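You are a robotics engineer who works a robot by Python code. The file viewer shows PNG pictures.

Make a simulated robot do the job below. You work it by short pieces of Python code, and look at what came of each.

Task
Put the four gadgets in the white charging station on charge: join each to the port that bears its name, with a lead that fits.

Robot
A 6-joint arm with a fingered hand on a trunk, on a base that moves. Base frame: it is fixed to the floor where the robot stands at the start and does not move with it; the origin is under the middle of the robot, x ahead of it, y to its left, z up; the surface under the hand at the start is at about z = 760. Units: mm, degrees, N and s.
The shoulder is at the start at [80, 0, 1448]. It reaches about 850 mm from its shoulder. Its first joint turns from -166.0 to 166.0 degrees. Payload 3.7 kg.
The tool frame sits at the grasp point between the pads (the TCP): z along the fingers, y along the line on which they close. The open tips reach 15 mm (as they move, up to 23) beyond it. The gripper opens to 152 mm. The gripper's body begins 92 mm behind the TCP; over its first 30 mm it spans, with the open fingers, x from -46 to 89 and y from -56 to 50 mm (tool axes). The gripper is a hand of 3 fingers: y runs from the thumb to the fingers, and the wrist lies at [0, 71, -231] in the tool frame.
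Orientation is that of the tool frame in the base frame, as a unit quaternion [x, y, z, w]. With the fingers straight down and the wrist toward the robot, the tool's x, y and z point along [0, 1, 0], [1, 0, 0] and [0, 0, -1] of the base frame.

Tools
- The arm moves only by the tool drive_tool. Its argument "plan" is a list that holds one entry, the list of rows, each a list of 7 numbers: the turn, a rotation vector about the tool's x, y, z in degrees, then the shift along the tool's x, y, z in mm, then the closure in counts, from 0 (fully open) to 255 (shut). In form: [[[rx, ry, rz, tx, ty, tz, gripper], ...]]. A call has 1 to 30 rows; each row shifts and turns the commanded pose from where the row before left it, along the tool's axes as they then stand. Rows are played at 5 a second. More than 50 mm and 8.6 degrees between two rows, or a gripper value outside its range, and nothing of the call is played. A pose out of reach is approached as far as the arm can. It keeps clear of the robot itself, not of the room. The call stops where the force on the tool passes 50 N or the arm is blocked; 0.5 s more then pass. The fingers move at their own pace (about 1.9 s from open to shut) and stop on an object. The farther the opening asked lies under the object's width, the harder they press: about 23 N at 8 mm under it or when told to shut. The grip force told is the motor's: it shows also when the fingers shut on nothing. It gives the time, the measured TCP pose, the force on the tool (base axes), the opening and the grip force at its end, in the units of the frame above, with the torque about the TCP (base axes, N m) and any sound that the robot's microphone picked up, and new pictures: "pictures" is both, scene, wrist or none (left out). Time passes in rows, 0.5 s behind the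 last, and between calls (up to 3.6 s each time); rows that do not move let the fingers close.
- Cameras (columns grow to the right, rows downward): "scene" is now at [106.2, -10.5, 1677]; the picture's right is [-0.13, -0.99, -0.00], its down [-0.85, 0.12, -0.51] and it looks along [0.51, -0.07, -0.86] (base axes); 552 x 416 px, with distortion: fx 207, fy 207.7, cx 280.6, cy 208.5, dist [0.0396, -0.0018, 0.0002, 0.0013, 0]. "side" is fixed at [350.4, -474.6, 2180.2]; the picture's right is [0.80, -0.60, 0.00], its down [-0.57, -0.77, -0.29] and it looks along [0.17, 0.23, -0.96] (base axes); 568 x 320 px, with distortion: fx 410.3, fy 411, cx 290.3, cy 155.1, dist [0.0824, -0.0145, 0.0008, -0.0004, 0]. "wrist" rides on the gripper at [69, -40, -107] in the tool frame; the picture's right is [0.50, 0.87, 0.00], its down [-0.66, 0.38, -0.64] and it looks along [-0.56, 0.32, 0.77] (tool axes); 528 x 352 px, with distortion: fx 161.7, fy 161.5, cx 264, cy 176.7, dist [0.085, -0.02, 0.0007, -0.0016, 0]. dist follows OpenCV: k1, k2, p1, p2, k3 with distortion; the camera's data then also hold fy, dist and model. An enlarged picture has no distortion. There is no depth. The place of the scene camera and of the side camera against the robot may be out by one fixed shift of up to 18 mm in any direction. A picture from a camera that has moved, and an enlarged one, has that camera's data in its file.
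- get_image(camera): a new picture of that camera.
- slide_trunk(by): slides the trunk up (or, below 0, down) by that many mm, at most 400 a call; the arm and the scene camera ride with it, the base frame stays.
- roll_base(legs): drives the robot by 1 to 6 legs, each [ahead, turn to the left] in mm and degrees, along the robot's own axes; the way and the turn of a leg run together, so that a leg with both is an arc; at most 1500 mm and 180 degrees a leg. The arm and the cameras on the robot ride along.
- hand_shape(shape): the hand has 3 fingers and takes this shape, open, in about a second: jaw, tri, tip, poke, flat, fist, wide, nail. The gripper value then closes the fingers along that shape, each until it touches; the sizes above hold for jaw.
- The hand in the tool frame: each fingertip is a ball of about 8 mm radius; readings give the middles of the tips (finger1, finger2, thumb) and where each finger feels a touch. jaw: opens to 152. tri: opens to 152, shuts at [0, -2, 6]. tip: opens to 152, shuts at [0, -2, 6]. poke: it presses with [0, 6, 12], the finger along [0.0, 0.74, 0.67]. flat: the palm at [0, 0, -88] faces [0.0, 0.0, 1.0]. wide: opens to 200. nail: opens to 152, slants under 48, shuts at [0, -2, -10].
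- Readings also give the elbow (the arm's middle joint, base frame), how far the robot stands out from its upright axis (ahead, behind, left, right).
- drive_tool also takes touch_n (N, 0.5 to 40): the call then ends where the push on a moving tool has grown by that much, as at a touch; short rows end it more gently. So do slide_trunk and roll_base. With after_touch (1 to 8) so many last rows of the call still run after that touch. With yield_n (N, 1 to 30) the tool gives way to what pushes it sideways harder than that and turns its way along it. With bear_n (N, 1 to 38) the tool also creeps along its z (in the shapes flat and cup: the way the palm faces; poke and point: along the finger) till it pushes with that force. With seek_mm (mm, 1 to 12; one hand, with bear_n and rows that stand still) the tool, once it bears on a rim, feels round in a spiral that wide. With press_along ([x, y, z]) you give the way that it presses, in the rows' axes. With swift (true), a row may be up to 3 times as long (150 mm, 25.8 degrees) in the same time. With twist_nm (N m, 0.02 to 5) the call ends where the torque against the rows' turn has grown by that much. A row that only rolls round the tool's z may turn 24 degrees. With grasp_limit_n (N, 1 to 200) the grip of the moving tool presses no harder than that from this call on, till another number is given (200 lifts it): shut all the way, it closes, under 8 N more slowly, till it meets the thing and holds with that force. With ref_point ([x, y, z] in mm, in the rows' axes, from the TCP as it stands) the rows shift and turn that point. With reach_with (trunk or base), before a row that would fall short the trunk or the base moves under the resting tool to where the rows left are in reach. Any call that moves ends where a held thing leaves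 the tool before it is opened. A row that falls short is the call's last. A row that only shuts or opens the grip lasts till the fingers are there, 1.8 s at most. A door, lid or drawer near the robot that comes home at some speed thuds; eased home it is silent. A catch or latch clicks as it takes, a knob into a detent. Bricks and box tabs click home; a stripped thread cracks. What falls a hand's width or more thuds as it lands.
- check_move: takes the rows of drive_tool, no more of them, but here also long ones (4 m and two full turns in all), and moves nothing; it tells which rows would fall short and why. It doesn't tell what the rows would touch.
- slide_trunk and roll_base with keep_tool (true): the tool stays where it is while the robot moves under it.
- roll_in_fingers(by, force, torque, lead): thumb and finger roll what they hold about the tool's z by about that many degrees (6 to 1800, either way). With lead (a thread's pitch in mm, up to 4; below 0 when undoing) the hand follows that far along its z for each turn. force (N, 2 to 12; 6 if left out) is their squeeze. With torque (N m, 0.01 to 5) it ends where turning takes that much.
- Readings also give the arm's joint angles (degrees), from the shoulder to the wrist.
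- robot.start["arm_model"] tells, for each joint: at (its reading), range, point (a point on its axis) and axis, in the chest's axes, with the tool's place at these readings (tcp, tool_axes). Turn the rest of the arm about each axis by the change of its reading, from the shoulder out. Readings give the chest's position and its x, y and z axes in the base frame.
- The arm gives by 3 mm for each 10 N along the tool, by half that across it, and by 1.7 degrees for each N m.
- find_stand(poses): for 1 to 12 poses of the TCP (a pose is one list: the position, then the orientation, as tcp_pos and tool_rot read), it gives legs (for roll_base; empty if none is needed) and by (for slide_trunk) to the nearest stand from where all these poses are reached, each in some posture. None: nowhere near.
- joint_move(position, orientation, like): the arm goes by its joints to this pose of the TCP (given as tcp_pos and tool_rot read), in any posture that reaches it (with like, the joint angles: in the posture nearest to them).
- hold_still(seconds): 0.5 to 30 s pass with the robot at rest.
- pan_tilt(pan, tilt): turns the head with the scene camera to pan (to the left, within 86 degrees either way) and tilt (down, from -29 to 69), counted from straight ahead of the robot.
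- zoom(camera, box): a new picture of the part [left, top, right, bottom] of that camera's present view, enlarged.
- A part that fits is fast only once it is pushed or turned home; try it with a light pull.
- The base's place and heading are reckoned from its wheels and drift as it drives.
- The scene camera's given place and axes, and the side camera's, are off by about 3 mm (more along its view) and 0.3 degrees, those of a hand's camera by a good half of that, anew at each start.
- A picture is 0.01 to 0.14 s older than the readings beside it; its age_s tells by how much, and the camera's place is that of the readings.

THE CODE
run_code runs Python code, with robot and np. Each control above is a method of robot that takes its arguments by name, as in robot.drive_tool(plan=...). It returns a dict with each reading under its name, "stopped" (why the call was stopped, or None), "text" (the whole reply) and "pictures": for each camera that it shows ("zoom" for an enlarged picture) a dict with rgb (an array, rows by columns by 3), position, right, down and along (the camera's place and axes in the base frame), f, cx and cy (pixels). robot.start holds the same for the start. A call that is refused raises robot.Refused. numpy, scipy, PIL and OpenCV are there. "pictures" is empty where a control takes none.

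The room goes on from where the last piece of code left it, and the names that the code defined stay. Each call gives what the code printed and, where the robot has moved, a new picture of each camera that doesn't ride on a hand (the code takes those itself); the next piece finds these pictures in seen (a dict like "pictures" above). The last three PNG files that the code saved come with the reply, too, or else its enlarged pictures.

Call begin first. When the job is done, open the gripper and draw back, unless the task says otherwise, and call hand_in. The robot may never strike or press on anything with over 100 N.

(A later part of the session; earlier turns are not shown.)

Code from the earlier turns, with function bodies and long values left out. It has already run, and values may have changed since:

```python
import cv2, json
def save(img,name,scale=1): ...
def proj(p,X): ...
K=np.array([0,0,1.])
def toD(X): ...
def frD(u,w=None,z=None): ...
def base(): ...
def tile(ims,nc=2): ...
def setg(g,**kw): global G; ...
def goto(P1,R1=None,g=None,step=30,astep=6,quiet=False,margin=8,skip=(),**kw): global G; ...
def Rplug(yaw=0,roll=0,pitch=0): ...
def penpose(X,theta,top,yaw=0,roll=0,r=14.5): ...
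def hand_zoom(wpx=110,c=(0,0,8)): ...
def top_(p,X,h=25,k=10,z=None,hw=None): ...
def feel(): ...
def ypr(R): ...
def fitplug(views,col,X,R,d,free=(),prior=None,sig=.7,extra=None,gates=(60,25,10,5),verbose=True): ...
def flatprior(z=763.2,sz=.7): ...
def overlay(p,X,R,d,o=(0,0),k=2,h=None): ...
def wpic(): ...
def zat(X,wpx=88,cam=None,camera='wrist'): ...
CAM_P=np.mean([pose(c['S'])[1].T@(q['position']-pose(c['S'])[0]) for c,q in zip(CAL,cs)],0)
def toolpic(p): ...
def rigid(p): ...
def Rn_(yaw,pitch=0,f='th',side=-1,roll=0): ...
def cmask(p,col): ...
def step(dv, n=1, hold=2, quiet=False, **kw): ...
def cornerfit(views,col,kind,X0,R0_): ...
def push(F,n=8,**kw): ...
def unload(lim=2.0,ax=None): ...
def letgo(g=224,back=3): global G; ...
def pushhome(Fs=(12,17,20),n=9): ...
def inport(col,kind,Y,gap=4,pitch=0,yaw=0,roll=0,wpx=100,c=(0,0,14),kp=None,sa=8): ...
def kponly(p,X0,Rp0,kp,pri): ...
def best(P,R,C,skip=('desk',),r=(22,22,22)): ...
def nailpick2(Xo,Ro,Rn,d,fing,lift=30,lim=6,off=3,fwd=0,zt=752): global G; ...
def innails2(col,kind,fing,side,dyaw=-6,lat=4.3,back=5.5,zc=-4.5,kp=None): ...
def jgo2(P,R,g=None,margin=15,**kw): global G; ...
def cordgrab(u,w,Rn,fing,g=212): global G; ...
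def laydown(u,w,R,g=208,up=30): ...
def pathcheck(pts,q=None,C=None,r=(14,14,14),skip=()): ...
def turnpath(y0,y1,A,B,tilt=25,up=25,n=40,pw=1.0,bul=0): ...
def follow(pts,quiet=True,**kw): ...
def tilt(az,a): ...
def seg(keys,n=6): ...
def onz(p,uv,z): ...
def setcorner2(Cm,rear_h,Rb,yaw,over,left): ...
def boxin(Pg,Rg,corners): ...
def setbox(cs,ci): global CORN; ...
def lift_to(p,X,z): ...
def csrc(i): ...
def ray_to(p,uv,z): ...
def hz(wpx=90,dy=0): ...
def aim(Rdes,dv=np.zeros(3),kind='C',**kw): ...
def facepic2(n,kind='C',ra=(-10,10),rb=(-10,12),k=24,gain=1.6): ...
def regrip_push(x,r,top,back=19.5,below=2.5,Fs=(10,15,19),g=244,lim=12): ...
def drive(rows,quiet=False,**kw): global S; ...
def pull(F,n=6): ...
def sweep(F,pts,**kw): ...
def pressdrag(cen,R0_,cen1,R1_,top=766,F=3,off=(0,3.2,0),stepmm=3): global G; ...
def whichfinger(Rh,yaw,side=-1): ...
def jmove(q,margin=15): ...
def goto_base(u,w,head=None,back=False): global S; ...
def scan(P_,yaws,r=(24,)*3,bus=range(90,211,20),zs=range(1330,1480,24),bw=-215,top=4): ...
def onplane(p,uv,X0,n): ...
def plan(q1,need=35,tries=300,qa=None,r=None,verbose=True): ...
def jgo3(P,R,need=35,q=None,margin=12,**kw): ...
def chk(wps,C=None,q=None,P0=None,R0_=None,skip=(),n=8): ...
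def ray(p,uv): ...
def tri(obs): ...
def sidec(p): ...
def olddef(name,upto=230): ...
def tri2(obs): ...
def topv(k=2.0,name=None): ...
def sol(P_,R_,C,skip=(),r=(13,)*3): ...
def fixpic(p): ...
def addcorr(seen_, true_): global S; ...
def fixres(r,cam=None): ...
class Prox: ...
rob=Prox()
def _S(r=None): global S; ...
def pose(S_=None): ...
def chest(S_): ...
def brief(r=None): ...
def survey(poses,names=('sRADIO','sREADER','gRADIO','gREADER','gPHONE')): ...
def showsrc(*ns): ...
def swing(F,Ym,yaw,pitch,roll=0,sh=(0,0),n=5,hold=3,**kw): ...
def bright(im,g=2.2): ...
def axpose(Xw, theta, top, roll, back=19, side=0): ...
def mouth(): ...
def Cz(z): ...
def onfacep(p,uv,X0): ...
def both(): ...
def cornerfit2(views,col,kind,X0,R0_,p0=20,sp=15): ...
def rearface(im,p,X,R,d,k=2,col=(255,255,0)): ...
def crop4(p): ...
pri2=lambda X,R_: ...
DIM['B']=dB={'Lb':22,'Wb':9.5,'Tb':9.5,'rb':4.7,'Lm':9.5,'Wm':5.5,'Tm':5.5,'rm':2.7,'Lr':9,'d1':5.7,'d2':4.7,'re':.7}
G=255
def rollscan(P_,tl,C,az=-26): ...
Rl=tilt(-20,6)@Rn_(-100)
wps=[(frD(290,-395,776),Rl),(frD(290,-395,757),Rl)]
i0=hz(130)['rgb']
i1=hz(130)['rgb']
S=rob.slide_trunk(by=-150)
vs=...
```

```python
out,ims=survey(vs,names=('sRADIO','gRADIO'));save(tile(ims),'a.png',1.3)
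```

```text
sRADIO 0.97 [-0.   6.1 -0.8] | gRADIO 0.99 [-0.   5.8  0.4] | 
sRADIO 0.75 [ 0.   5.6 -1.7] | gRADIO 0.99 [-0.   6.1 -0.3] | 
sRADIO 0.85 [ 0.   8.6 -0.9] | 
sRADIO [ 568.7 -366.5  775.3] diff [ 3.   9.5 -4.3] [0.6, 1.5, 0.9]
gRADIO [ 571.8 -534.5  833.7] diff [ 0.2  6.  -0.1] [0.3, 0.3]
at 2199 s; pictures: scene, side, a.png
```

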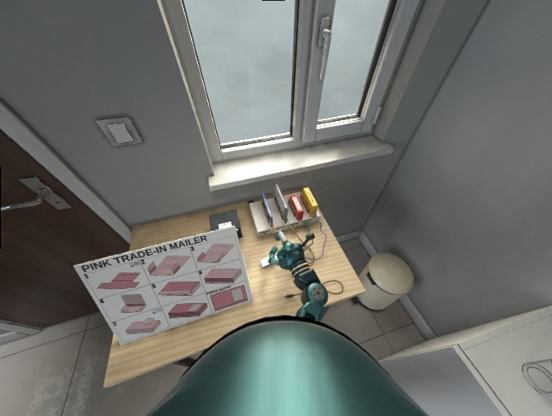

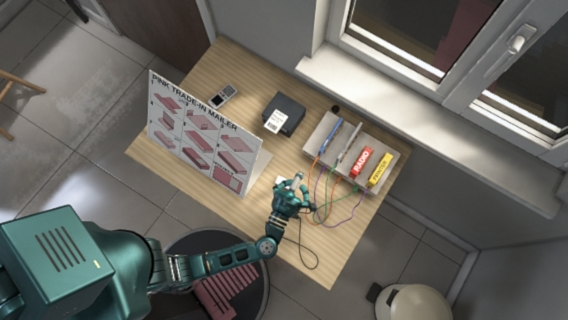

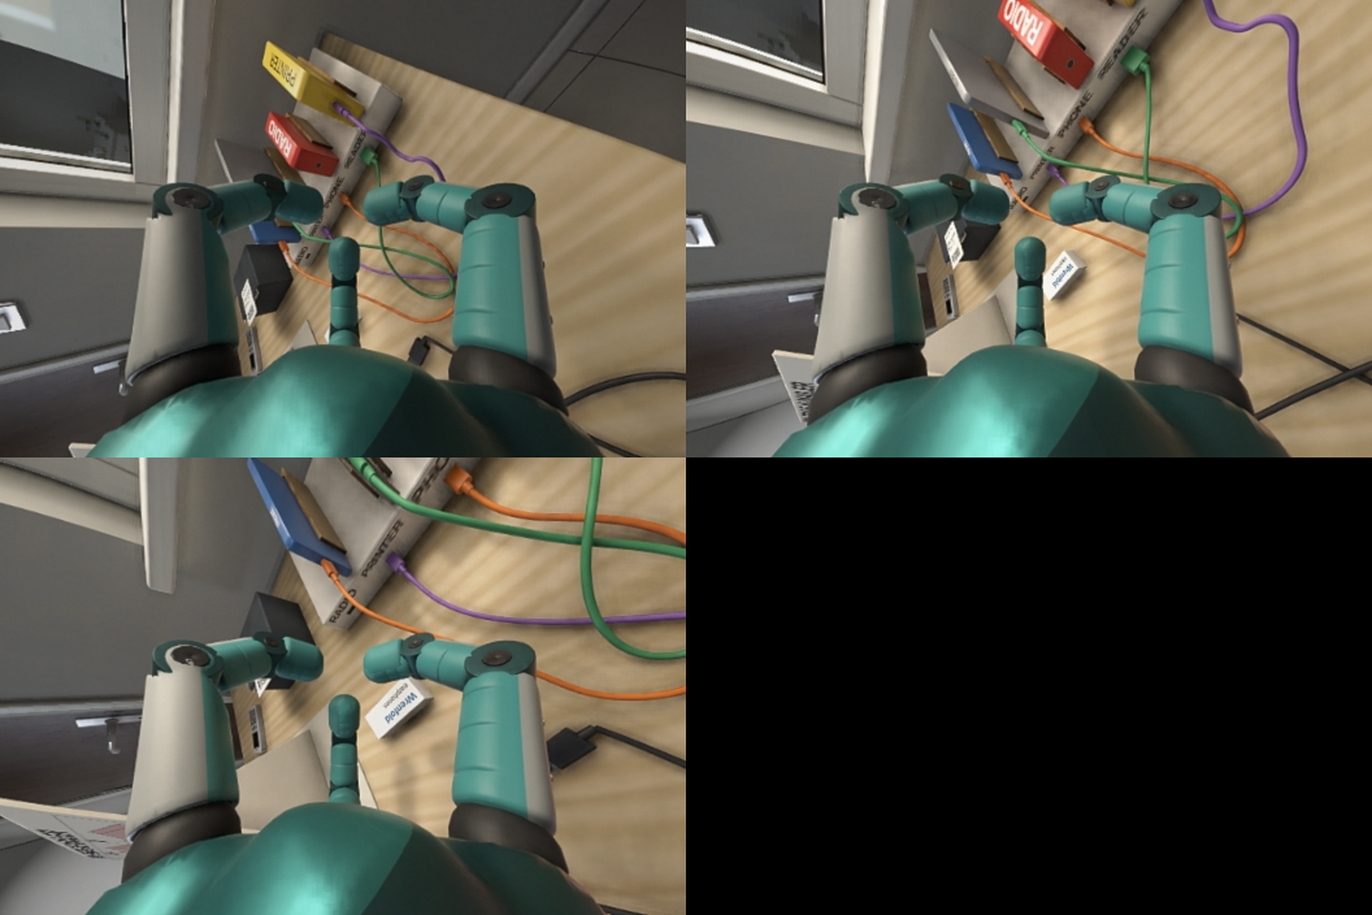

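```python
addcorr([(571.8,-534.5)],[(571.8,-539.5)])
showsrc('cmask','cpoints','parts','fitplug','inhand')
goto(frD(380,-430,880),tilt(0,25)@Rn_(135),step=25,quiet=True)
S=rob.slide_trunk(by=1375-S['chest position'][2])
goto(frD(292,-400,820),Rn_(140),step=20)
pb=rigid(zat(frD(286,-398,764),100));save(np.clip(top_(pb,frD(285,-400,764.5),25,14,z=764.7,hw=35)*1.3,0,255),'b.png');save(pb['rgb'],'a.png',2)
```

```text
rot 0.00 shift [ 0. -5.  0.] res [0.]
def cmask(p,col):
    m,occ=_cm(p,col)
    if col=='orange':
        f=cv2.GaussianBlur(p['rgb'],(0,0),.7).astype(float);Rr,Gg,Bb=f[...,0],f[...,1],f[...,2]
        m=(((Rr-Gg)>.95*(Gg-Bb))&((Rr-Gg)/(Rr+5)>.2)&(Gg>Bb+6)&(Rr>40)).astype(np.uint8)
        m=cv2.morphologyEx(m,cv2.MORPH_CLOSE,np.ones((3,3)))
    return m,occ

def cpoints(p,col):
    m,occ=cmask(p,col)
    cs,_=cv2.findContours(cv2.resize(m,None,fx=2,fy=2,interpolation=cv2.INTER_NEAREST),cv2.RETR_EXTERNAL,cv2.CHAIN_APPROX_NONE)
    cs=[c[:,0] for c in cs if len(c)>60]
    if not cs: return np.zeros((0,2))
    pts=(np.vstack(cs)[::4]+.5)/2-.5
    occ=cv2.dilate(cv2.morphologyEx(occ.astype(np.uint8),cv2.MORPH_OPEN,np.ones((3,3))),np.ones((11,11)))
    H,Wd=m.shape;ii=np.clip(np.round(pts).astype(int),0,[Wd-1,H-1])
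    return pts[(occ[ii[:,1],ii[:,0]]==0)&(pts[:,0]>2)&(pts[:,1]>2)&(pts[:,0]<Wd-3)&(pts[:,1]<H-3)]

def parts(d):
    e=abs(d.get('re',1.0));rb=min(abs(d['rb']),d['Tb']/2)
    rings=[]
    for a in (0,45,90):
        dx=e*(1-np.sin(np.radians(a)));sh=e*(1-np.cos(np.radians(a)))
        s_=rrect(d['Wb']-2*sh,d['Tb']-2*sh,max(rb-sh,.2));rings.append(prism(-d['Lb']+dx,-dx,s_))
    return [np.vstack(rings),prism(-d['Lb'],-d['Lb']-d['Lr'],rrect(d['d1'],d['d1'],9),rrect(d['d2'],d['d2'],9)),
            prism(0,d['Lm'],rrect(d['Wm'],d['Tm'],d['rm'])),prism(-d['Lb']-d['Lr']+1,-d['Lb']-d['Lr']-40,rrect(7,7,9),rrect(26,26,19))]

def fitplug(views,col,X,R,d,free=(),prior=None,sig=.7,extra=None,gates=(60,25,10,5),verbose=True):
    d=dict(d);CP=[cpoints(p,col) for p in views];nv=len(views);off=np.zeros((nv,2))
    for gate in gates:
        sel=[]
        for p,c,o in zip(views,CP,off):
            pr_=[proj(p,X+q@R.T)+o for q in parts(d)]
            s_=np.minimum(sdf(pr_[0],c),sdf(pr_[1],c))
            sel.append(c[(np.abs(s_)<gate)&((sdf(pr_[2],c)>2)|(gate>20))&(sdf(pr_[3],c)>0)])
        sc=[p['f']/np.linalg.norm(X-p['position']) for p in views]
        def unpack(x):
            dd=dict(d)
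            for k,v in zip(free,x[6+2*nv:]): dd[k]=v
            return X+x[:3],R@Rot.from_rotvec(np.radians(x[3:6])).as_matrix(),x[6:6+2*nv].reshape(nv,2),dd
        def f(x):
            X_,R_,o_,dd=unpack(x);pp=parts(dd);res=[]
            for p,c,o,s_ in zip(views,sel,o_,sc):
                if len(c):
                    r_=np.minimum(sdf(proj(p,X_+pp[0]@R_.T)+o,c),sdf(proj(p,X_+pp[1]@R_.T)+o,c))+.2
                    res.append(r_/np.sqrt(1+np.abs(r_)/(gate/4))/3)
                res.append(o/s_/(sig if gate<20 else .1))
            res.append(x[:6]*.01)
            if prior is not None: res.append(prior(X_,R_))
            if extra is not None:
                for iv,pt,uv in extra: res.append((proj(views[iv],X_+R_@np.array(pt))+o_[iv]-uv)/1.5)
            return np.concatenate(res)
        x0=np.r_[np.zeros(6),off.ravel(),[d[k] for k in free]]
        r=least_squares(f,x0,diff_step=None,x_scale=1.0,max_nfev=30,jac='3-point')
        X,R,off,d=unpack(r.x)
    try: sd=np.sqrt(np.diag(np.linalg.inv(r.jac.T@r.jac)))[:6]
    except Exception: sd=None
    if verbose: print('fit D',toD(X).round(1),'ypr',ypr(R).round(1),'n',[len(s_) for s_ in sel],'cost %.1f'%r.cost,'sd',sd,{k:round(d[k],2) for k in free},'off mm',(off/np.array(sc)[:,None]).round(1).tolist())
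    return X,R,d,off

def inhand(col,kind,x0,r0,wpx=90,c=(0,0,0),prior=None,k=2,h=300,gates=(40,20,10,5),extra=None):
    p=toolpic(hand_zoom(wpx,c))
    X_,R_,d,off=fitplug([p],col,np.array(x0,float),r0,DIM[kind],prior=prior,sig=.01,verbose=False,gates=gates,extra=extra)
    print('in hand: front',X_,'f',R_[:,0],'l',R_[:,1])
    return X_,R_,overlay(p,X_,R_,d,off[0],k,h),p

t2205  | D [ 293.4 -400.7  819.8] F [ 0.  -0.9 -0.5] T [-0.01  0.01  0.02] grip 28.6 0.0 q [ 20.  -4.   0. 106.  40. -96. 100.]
at 2205 s; pictures: scene, side, b.png, a.png
```

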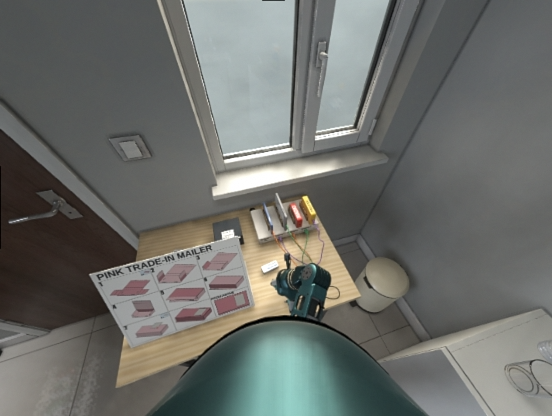

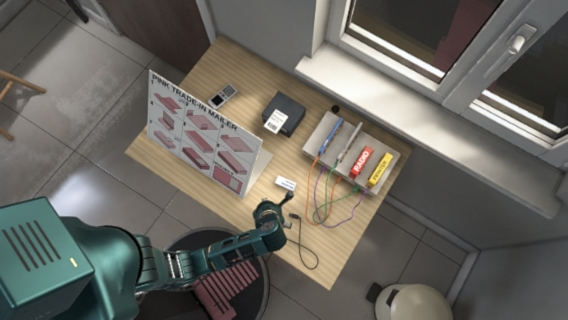

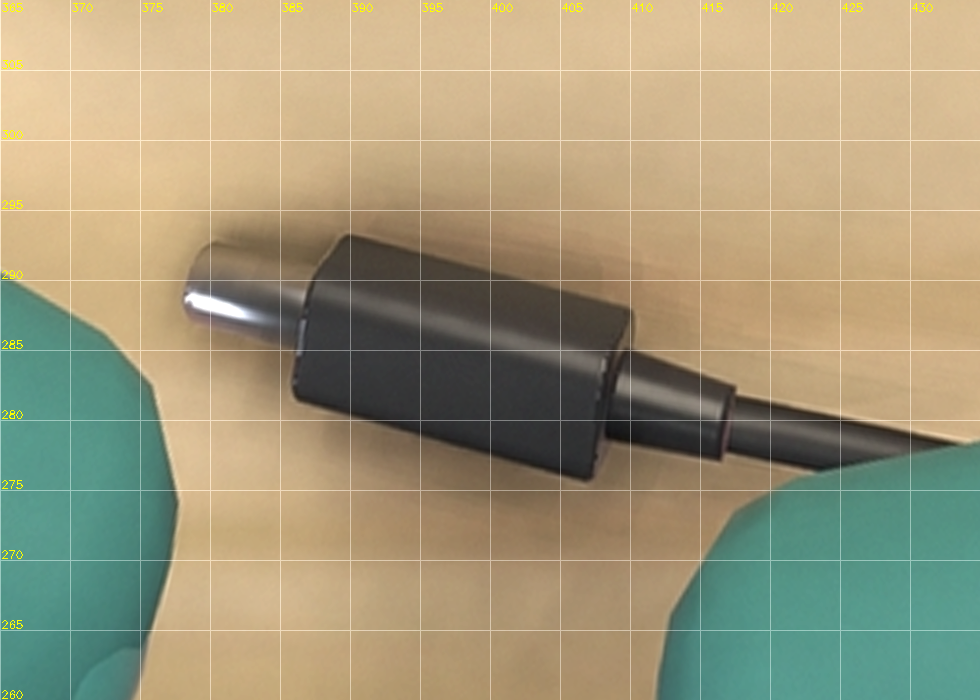

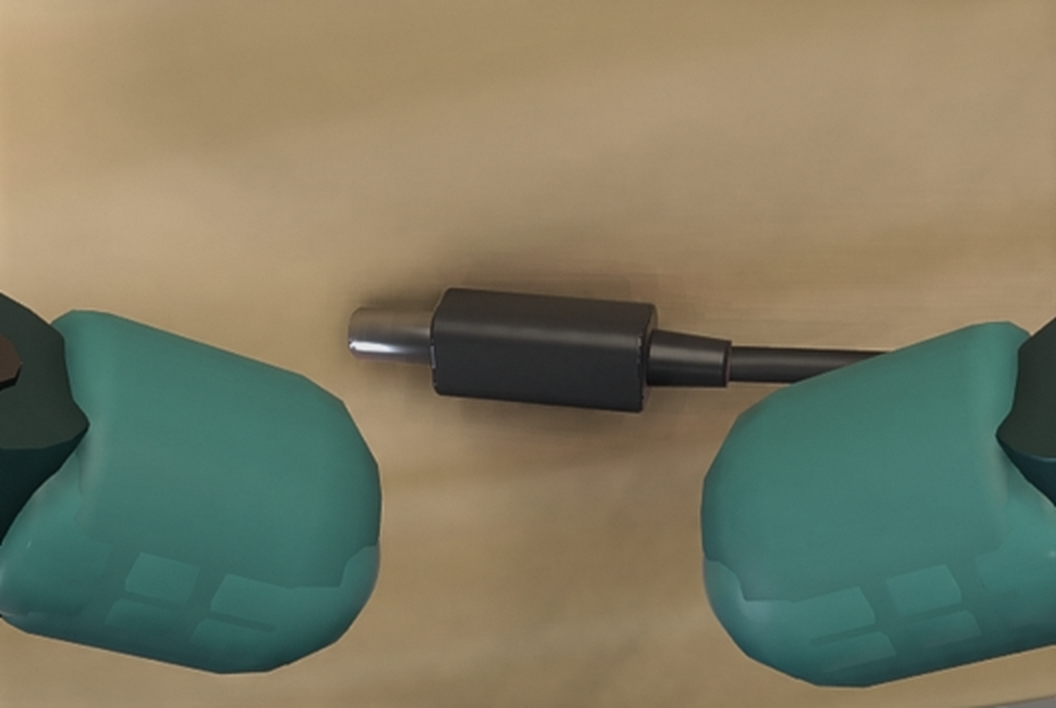

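```python
_cmask0=cmask
VB=[125]
def cmask(p,col):
    if col!='black': return _cmask0(p,col)
    _,occ=_cmask0(p,'purple')
    f=cv2.GaussianBlur(p['rgb'],(0,0),.7).astype(float);mx=f.max(2);mn=f.min(2)
    m=((mx-mn<.2*mx+5)&(mx<VB[0])).astype(np.uint8)
    m=cv2.morphologyEx(m,cv2.MORPH_OPEN,np.ones((3,3)));m=cv2.morphologyEx(m,cv2.MORPH_CLOSE,np.ones((5,5)))
    return m,occ
dB.update(rb=1.8,Wb=9.3,Tb=9.3,Lb=22)
m_,occ=cmask(pb,'black')
Xo,Ro,d_,off=fitplug([pb],'black',frD(287.5,-387,764.7),Rplug(77),dB,free=('Lb','Wb','Lr','d1','d2'),prior=flatprior(764.65,.3),sig=.01,gates=(20,10,5))
save(tile([overlay(pb,Xo,Ro,d_,off[0],2),np.dstack([m_*255,occ*255,0*m_])],1),'a.png')
```

```text
code48:66: RuntimeWarning: invalid value encountered in sqrt
  try: sd=np.sqrt(np.diag(np.linalg.inv(r.jac.T@r.jac)))[:6]
fit D [ 287.2 -387.2  764.7] ypr [75.8 -0.   0. ] n [210] cost 4.7 sd [0.22 0.31 0.3  0.5  0.7  0.57] {'Lb': np.float64(22.05), 'Wb': np.float64(8.65), 'Lr': np.float64(19.14), 'd1': np.float64(5.57), 'd2': np.float64(2.62)} off mm [[0.0, 0.0]]
at 2205 s; pictures: a.png
```

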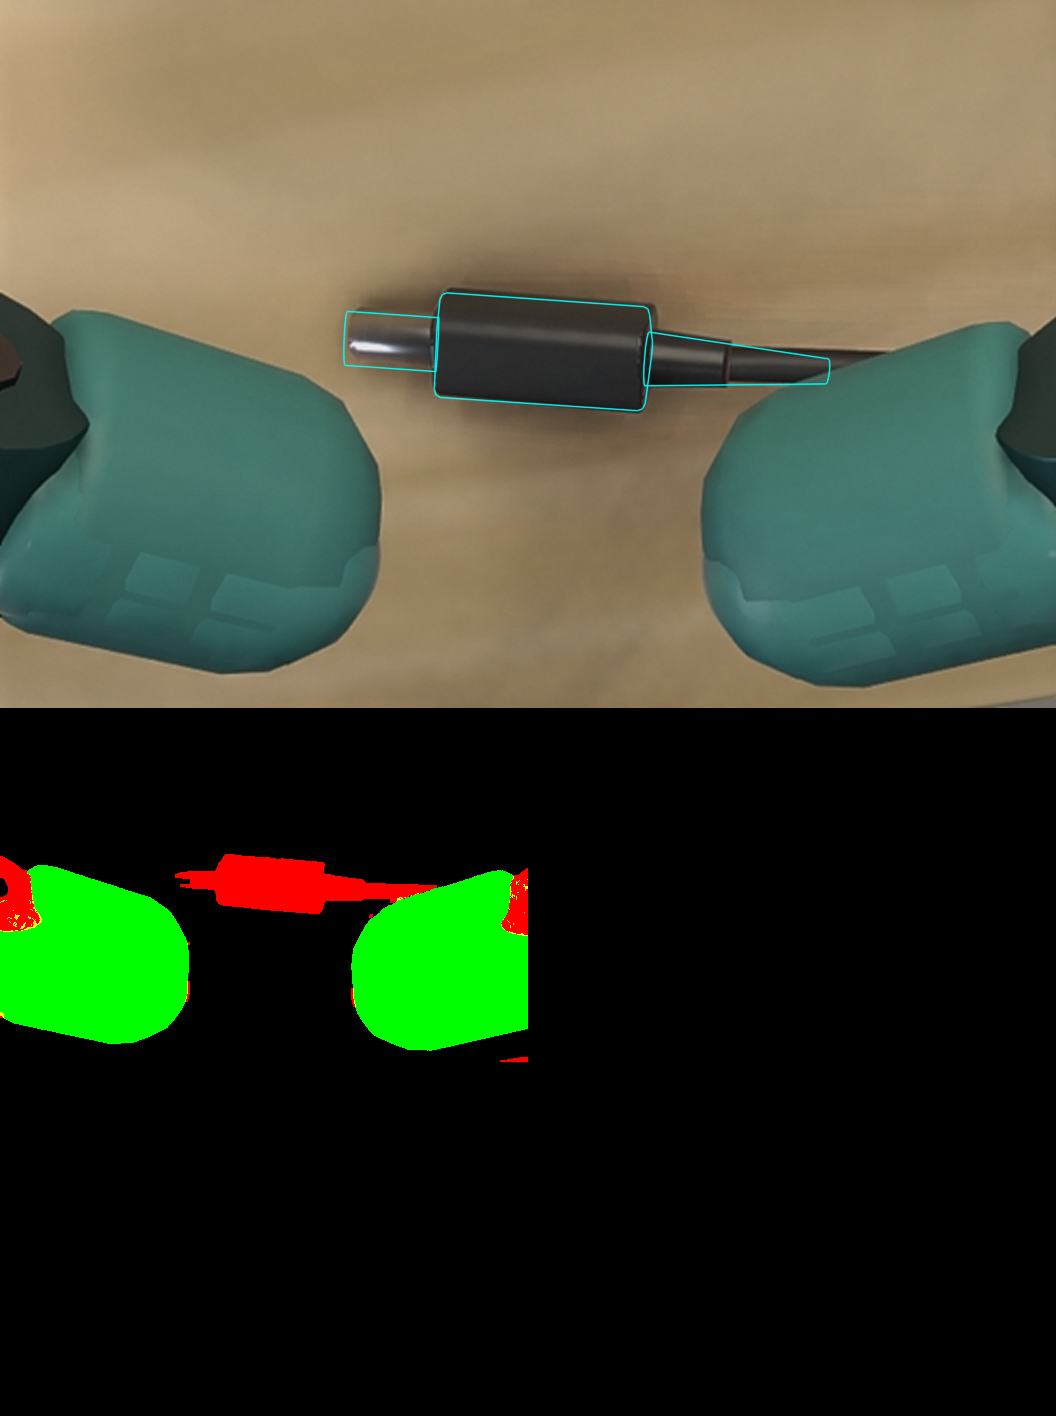

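```python
dB.update(Wb=9.0,Tb=9.0,Lr=8.2,Lm=9.2,Wm=5.3,Tm=5.3,rm=2.6,d1=5.6,d2=4.6,rb=1.6)
Xo,Ro,d_,off=fitplug([pb],'black',Xo,Ro,dB,prior=flatprior(764.5,.3),sig=.01,gates=(10,5))
Rn=Rn_(ypr(Ro)[0]+60);print(whichfinger(Rn,ypr(Ro)[0],1))
setg(210)
i0=nailpick2(Xo,Ro,Rn,dB,'f2',lift=25,lim=6,off=3,fwd=0.5)
pz=hand_zoom(110,(0,0,0))
save(tile([i0,pz['rgb']],1),'a.png',1.6)
```

```text
fit D [ 287.2 -387.2  764.4] ypr [75.5  0.   0.1] n [162] cost 3.6 sd [0.24 0.2  0.3  0.5  0.69 0.69] {} off mm [[0.0, -0.0]]
f2
t2211 STOP: stopped in row 11: the force on the tool changed by as much as was ask | D [ 287.5 -398.3  758.8] F [0.9 0.4 1.3] T [ 0.    0.   -0.01] grip 27.9 0.1 q [ 21.  -6.   0.  94.  40. -83.  95.] 
tips [[19.3, 10.1, -10.5], [-18.6, 11.0, -9.8], [0.3, -21.7, -10.6]] touch [None, None, [-0.4, -21.8, -2.3]]
  tipsD [[294.0, -419.1, 769.4], [266.5, -393.0, 768.5], [302.9, -383.1, 769.5]]  touchD [None, None, [302.5, -382.5, 761.2]]
t2215  | D [ 287.7 -398.4  780.8] F [ 0.3  1.2 -0.4] T [-0.03  0.01  0.  ] grip 9.6 5.6 q [ 21.  -7.   0. 100.  40. -87.  98.] 
tips [[10.7, 6.3, -10.7], [-12.8, 7.2, -10.5], [-0.7, -11.6, -10.7]] touch [[4.4, 9.3, -10.7], [-7.3, 4.7, -9.4], [-4.0, -6.3, -6.8]]
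  tipsD [[290.8, -410.4, 791.5], [273.4, -394.5, 791.2], [295.3, -389.6, 791.5]]  touchD [[284.2, -408.1, 791.5], [279.1, -396.6, 790.1], [289.2, -391.1, 787.6]]
at 2215 s; pictures: scene, side, a.png
```

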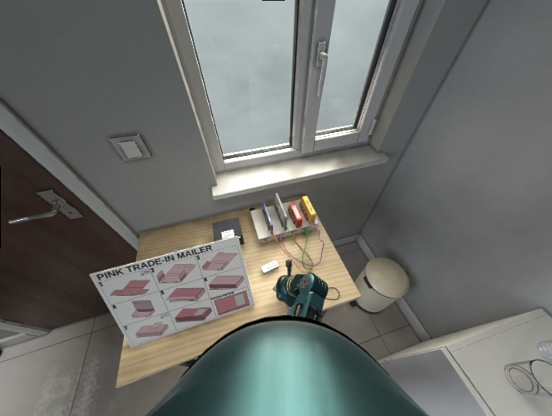

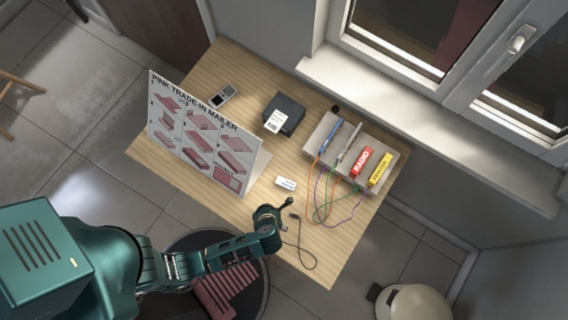

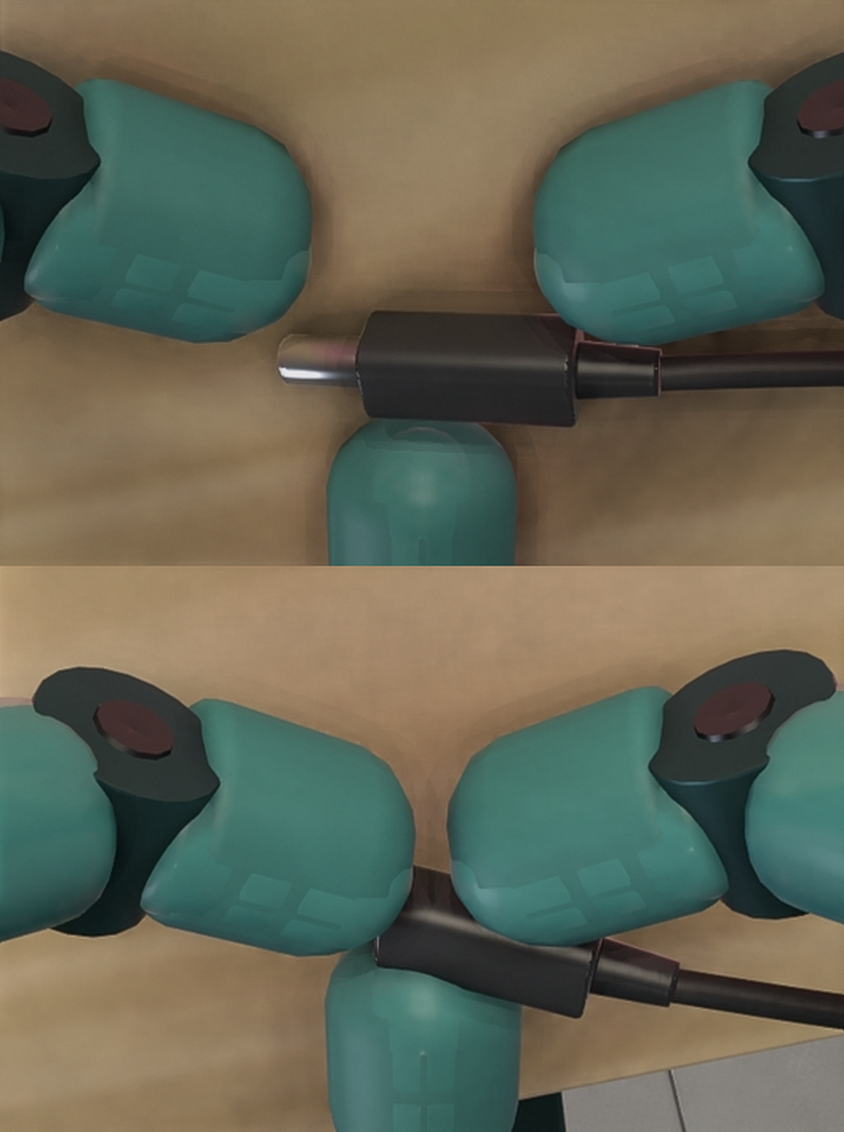

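```python
goto(frD(330,-400,815),Rn_(128),step=10,astep=4,quiet=True)
goto(frD(400,-405,812),Rn_(112),step=10,astep=4)
xn,rn,im=innails2('black','B','f2',1,dyaw=-4,lat=-2.5,back=12,zc=-7)
save(im,'a.png')
pz=rigid(zat(frD(432,-385,779),130));save(top_(pz,frD(432,-385,779),30,12,hw=40),'b.png');save(topv(1.6),'c.png')
```

```text
t2218  | D [ 399.  -405.4  812.1] F [0.9 0.3 0. ] T [ 0.01 -0.    0.01] grip 9.6 6.1 q [  9.   6.   0.  93.  30. -71. 130.] 
in hand: front [  1.03 -12.05  -7.  ] f [-0.47 -0.88  0.  ] l [-0.88  0.47 -0.  ]
rear tool [11.33  7.39 -7.  ] rear (f,l,n) [-12.07  -6.12   7.  ] ypr rel [-2.08 -0.01  0.  ]
at 2219 s; pictures: scene, side, a.png, b.png, c.png
```

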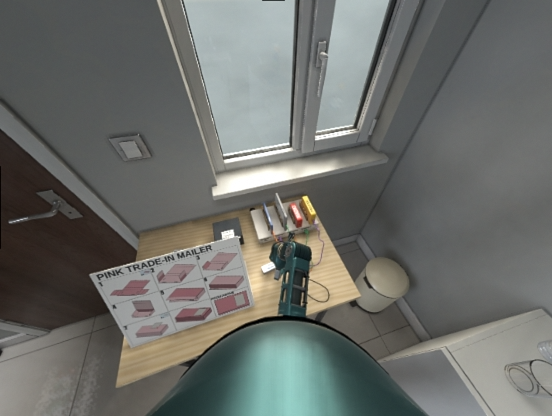

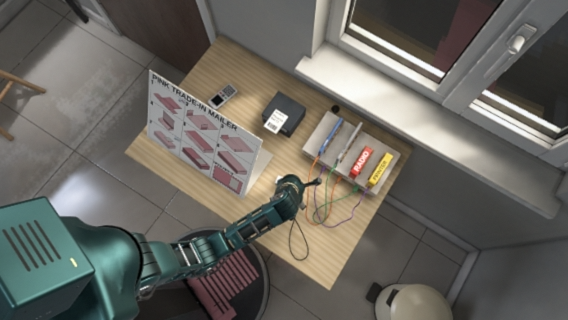

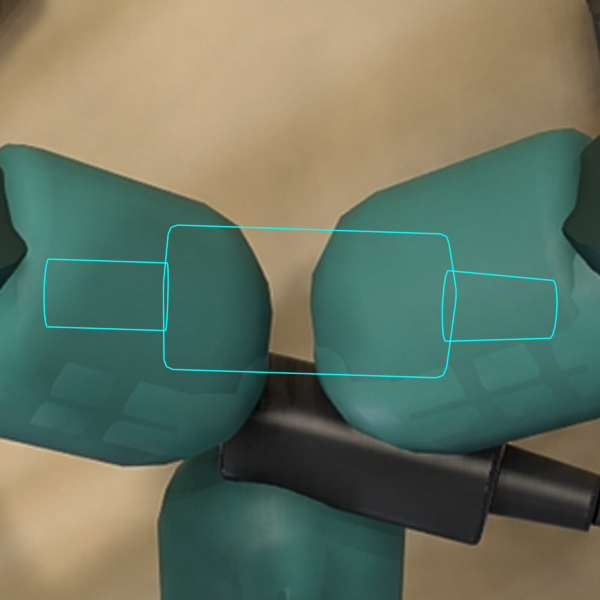

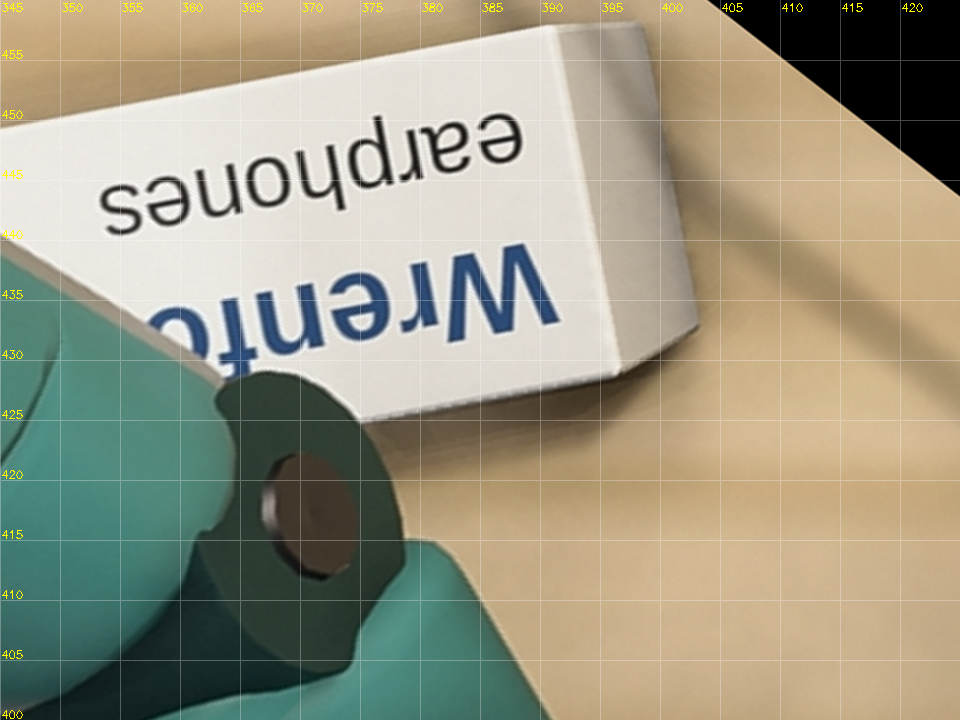

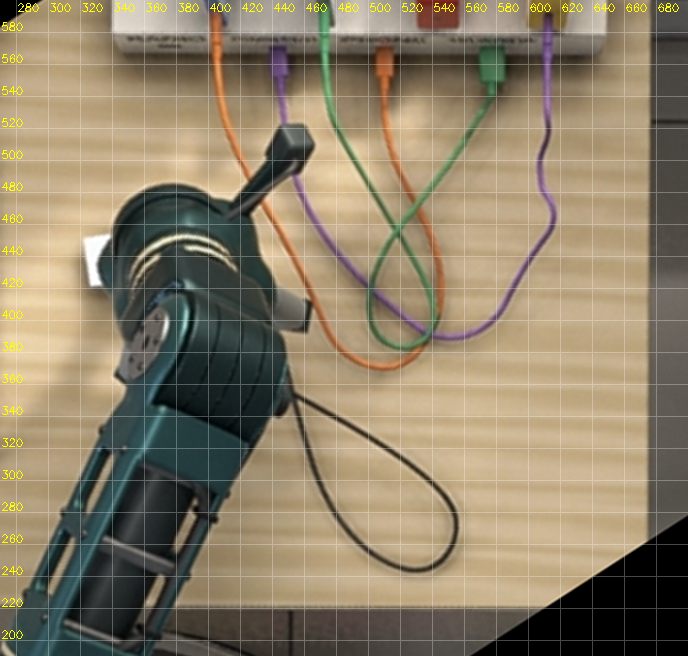

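```python
CORN=frD(428.9,-396.6,779)
xn,rn,im=innails2('black','B','f2',1,dyaw=-12,lat=4.5,back=14,zc=-7)
save(im,'a.png');feel();save(wpic()['rgb'],'b.png',2)
```

```text
in hand: front [-8.3  -0.42 -6.13] f [-0.31 -0.95  0.08] l [-0.95  0.31  0.01]
rear tool [-1.4  20.4  -7.86] rear (f,l,n) [-16.97  11.42   7.86] ypr rel [-11.68  -4.5   -0.45]
tips [[10.7, 6.3, -10.7], [-13.2, 6.9, -10.5], [-0.7, -11.6, -10.7]] touch [[5.1, 9.4, -11.6], [-6.8, 5.0, -10.0], [-4.3, -5.9, -7.4]]
  tipsD [[397.1, -417.6, 822.8], [387.6, -395.7, 822.6], [409.5, -400.4, 822.9]]  touchD [[392.2, -413.6, 823.7], [391.8, -400.9, 822.1], [402.9, -399.2, 819.5]]
at 2219 s; pictures: a.png, b.png
```

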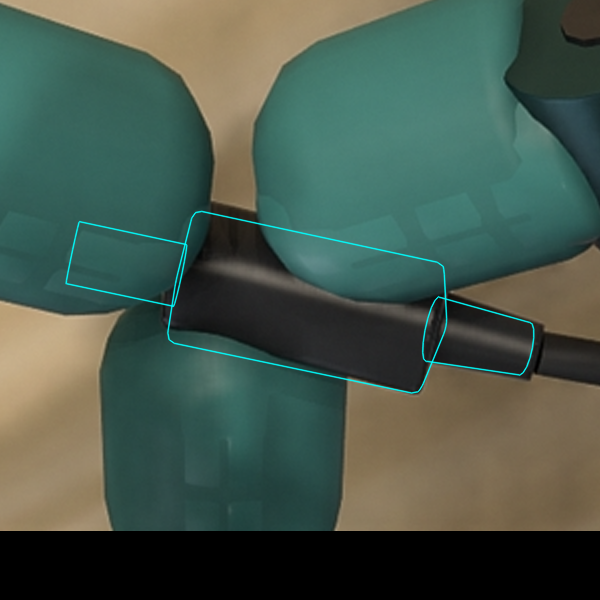

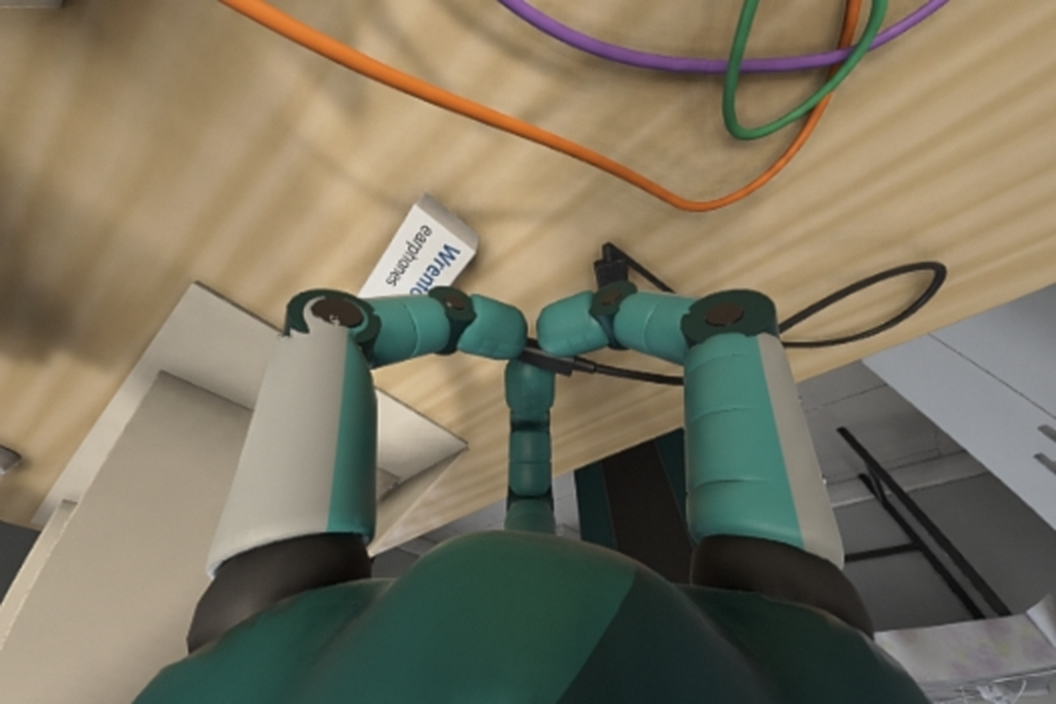

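```python
pt=toolpic(hand_zoom(110,(0,0,0)))
tp=np.array(S['fingertips'])
def pri(X,R):
    e=(tp-X)@R
    return np.array([(e[0,1]+e[1,1])/2/.5,np.degrees(np.arcsin(R[2,1]))/8,np.degrees(np.arcsin(R[2,0]))/15])
x0=xn+.06*(CAM_P-xn)
xn,rn,_,off=fitplug([pt],'black',x0,rn,dB,prior=pri,sig=.01,gates=(15,8,5),verbose=False)
print(xn,xn-22*rn[:,0],rn[:,0],rn[:,2],(tp-xn)@rn)
save(overlay(pt,xn,rn,dB),'a.png')
```

```text
[ -4.41  -4.05 -11.9 ] [  2.09  16.94 -13.09] [-0.3  -0.95  0.05] [ 0.12 -0.09 -0.99] [[-14.27 -11.54  -0.37]
 [ -7.77  11.26  -3.43]
 [  6.17  -5.85  -0.06]]
at 2219 s; pictures: a.png
```

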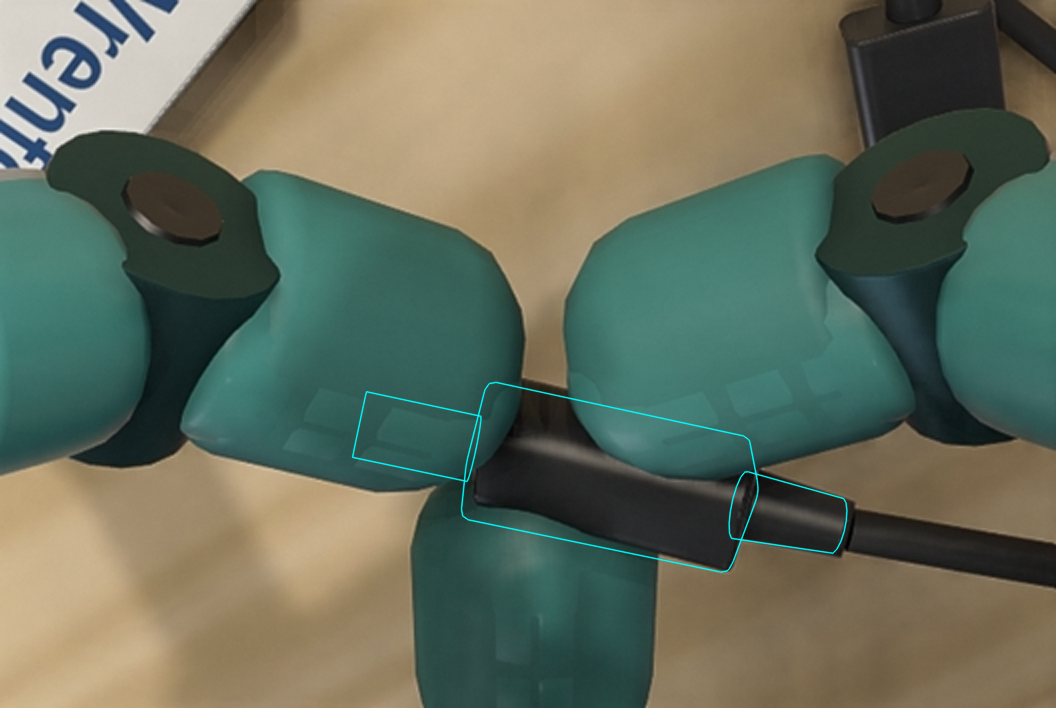

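```python
P,R=pose();h=ypr(R@rn)[0];print('heading now',h)
Rc0=Rplug(50);Rh=Rn_(112+50-h)
rear=xn-22*rn[:,0]
Pc=CORN-3.0*Rc0[:,0]-Rh@rear;Pc[2]=790
print(toD(Pc));chk([(Pc,Rh)],skip=('ear',))
goto(Pc+8*K,Rh,step=6,astep=3,skip=('ear',),margin=0,quiet=True)
goto(Pc,Rh,step=3,skip=('ear',),margin=0,quiet=True);step([0,0,0],hold=3)
pz=rigid(hand_zoom(110,(0,0,0)));P,R=pose()
im=overlay(pz,P+R@xn,R@rn,dB);uv=(proj(pz,CORN)+.5)*2-.5;cv2.circle(im,tuple(np.int32(uv)),5,(255,0,0),2)
save(im,'a.png');print('corner in plug frame from rear',(R@rn).T@(CORN-(P+R@rear)))
```

```text
heading now 39.13374754410421
[ 440.07 -387.95  790.  ]
[ 440. -388.  790.] [  5  13   0  78  34 -68 120] m 43 jump 2 (32.0, 'desk', 'f1')
t2223  | D [ 439.  -388.4  790.4] F [ 1.  -1.2 -0.3] T [-0.    0.02 -0.02] grip 9.2 5.5 q [  5.  14.   0.  77.  34. -68. 120.] mean F [ 0.   0.5 -0.2]
corner in plug frame from rear [  5.34  -3.97 -23.92]
at 2223 s; pictures: scene, side, a.png
```

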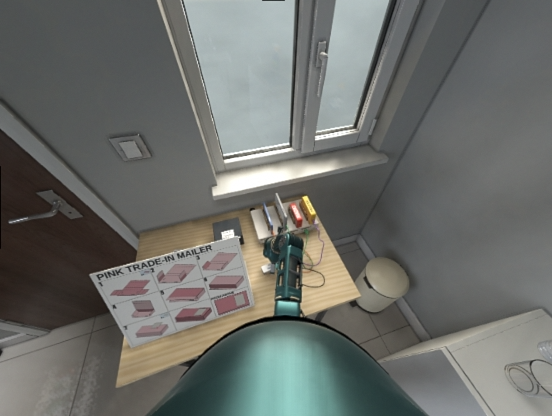

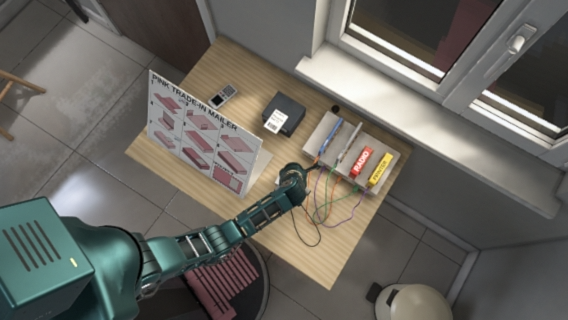

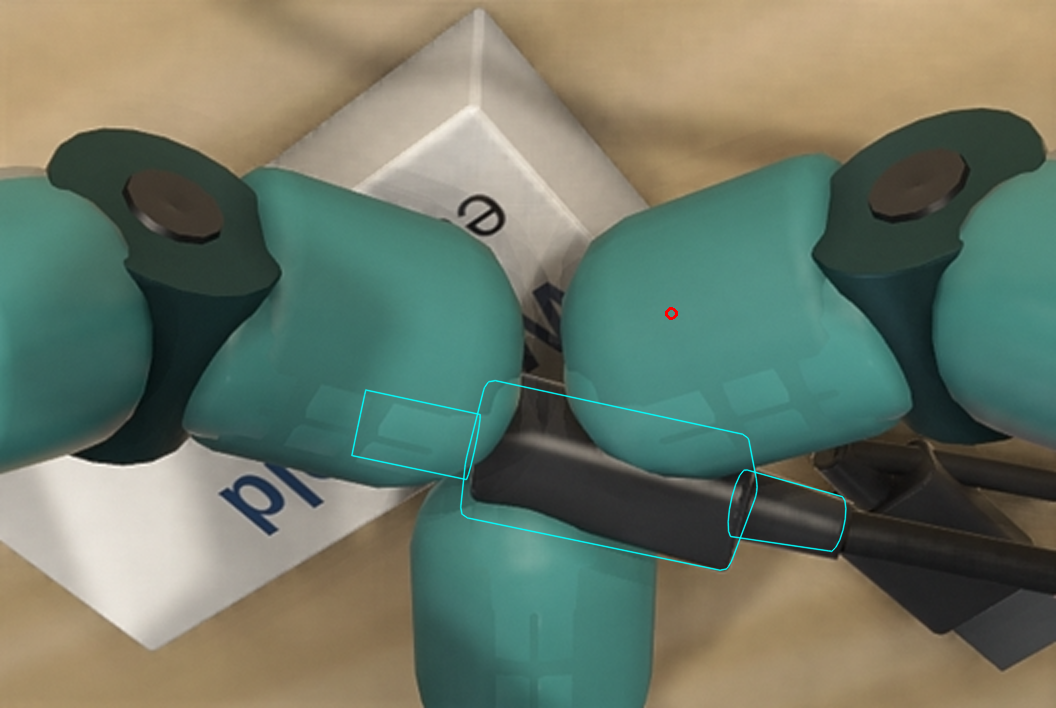

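```python
step(-16*K+Rc0@np.array([.7,-.5,0]),16,0,touch_n=1.2);feel()
ims=[hz(110)['rgb']]
for g in (230,222,214,204):
    setg(g,grasp_limit_n=200);drive([[0,0,0,0,0,0,G]]*2,True)
    if g in (230,214): ims.append(hz(110)['rgb'])
ims.append(hz(110)['rgb'])
step(8*K,3,0,True);step(18*K,3,2)
za=rigid(hand_zoom(130,(0,0,25)))
save(tile(ims),'b.png',1.3);save(za['rgb'],'a.png',2);save(wpic()['rgb'],'c.png',2)
```

```text
t2226 STOP: stopped in row 13: the force on the tool changed by as much as was ask | D [ 440.2 -388.8  777.8] F [ 0.4 -0.9  0. ] T [ 0.05 -0.03  0.01] grip 9.5 6.1 q [  5.  14.   0.  74.  34. -66. 119.] 
tips [[10.1, 6.3, -11.2], [-12.9, 7.4, -9.8], [-1.0, -10.2, -11.4]] touch [[4.4, 8.9, -10.5], [-7.4, 5.2, -10.1], [-5.4, -6.7, -6.0]]
  tipsD [[440.3, -400.7, 789.0], [427.0, -381.9, 787.6], [448.2, -382.4, 789.2]]  touchD [[435.1, -397.3, 788.3], [431.8, -385.3, 787.9], [442.9, -380.6, 783.8]]
t2233  | D [ 441.  -387.2  805.2] F [-0.2  0.9 -0.5] T [ 0.   -0.02 -0.01] grip 29.1 0.1 q [  5.  13.   0.  81.  33. -71. 122.] mean F [-0.4  0.2  0.3]
at 2233 s; pictures: scene, side, b.png, a.png, c.png
```

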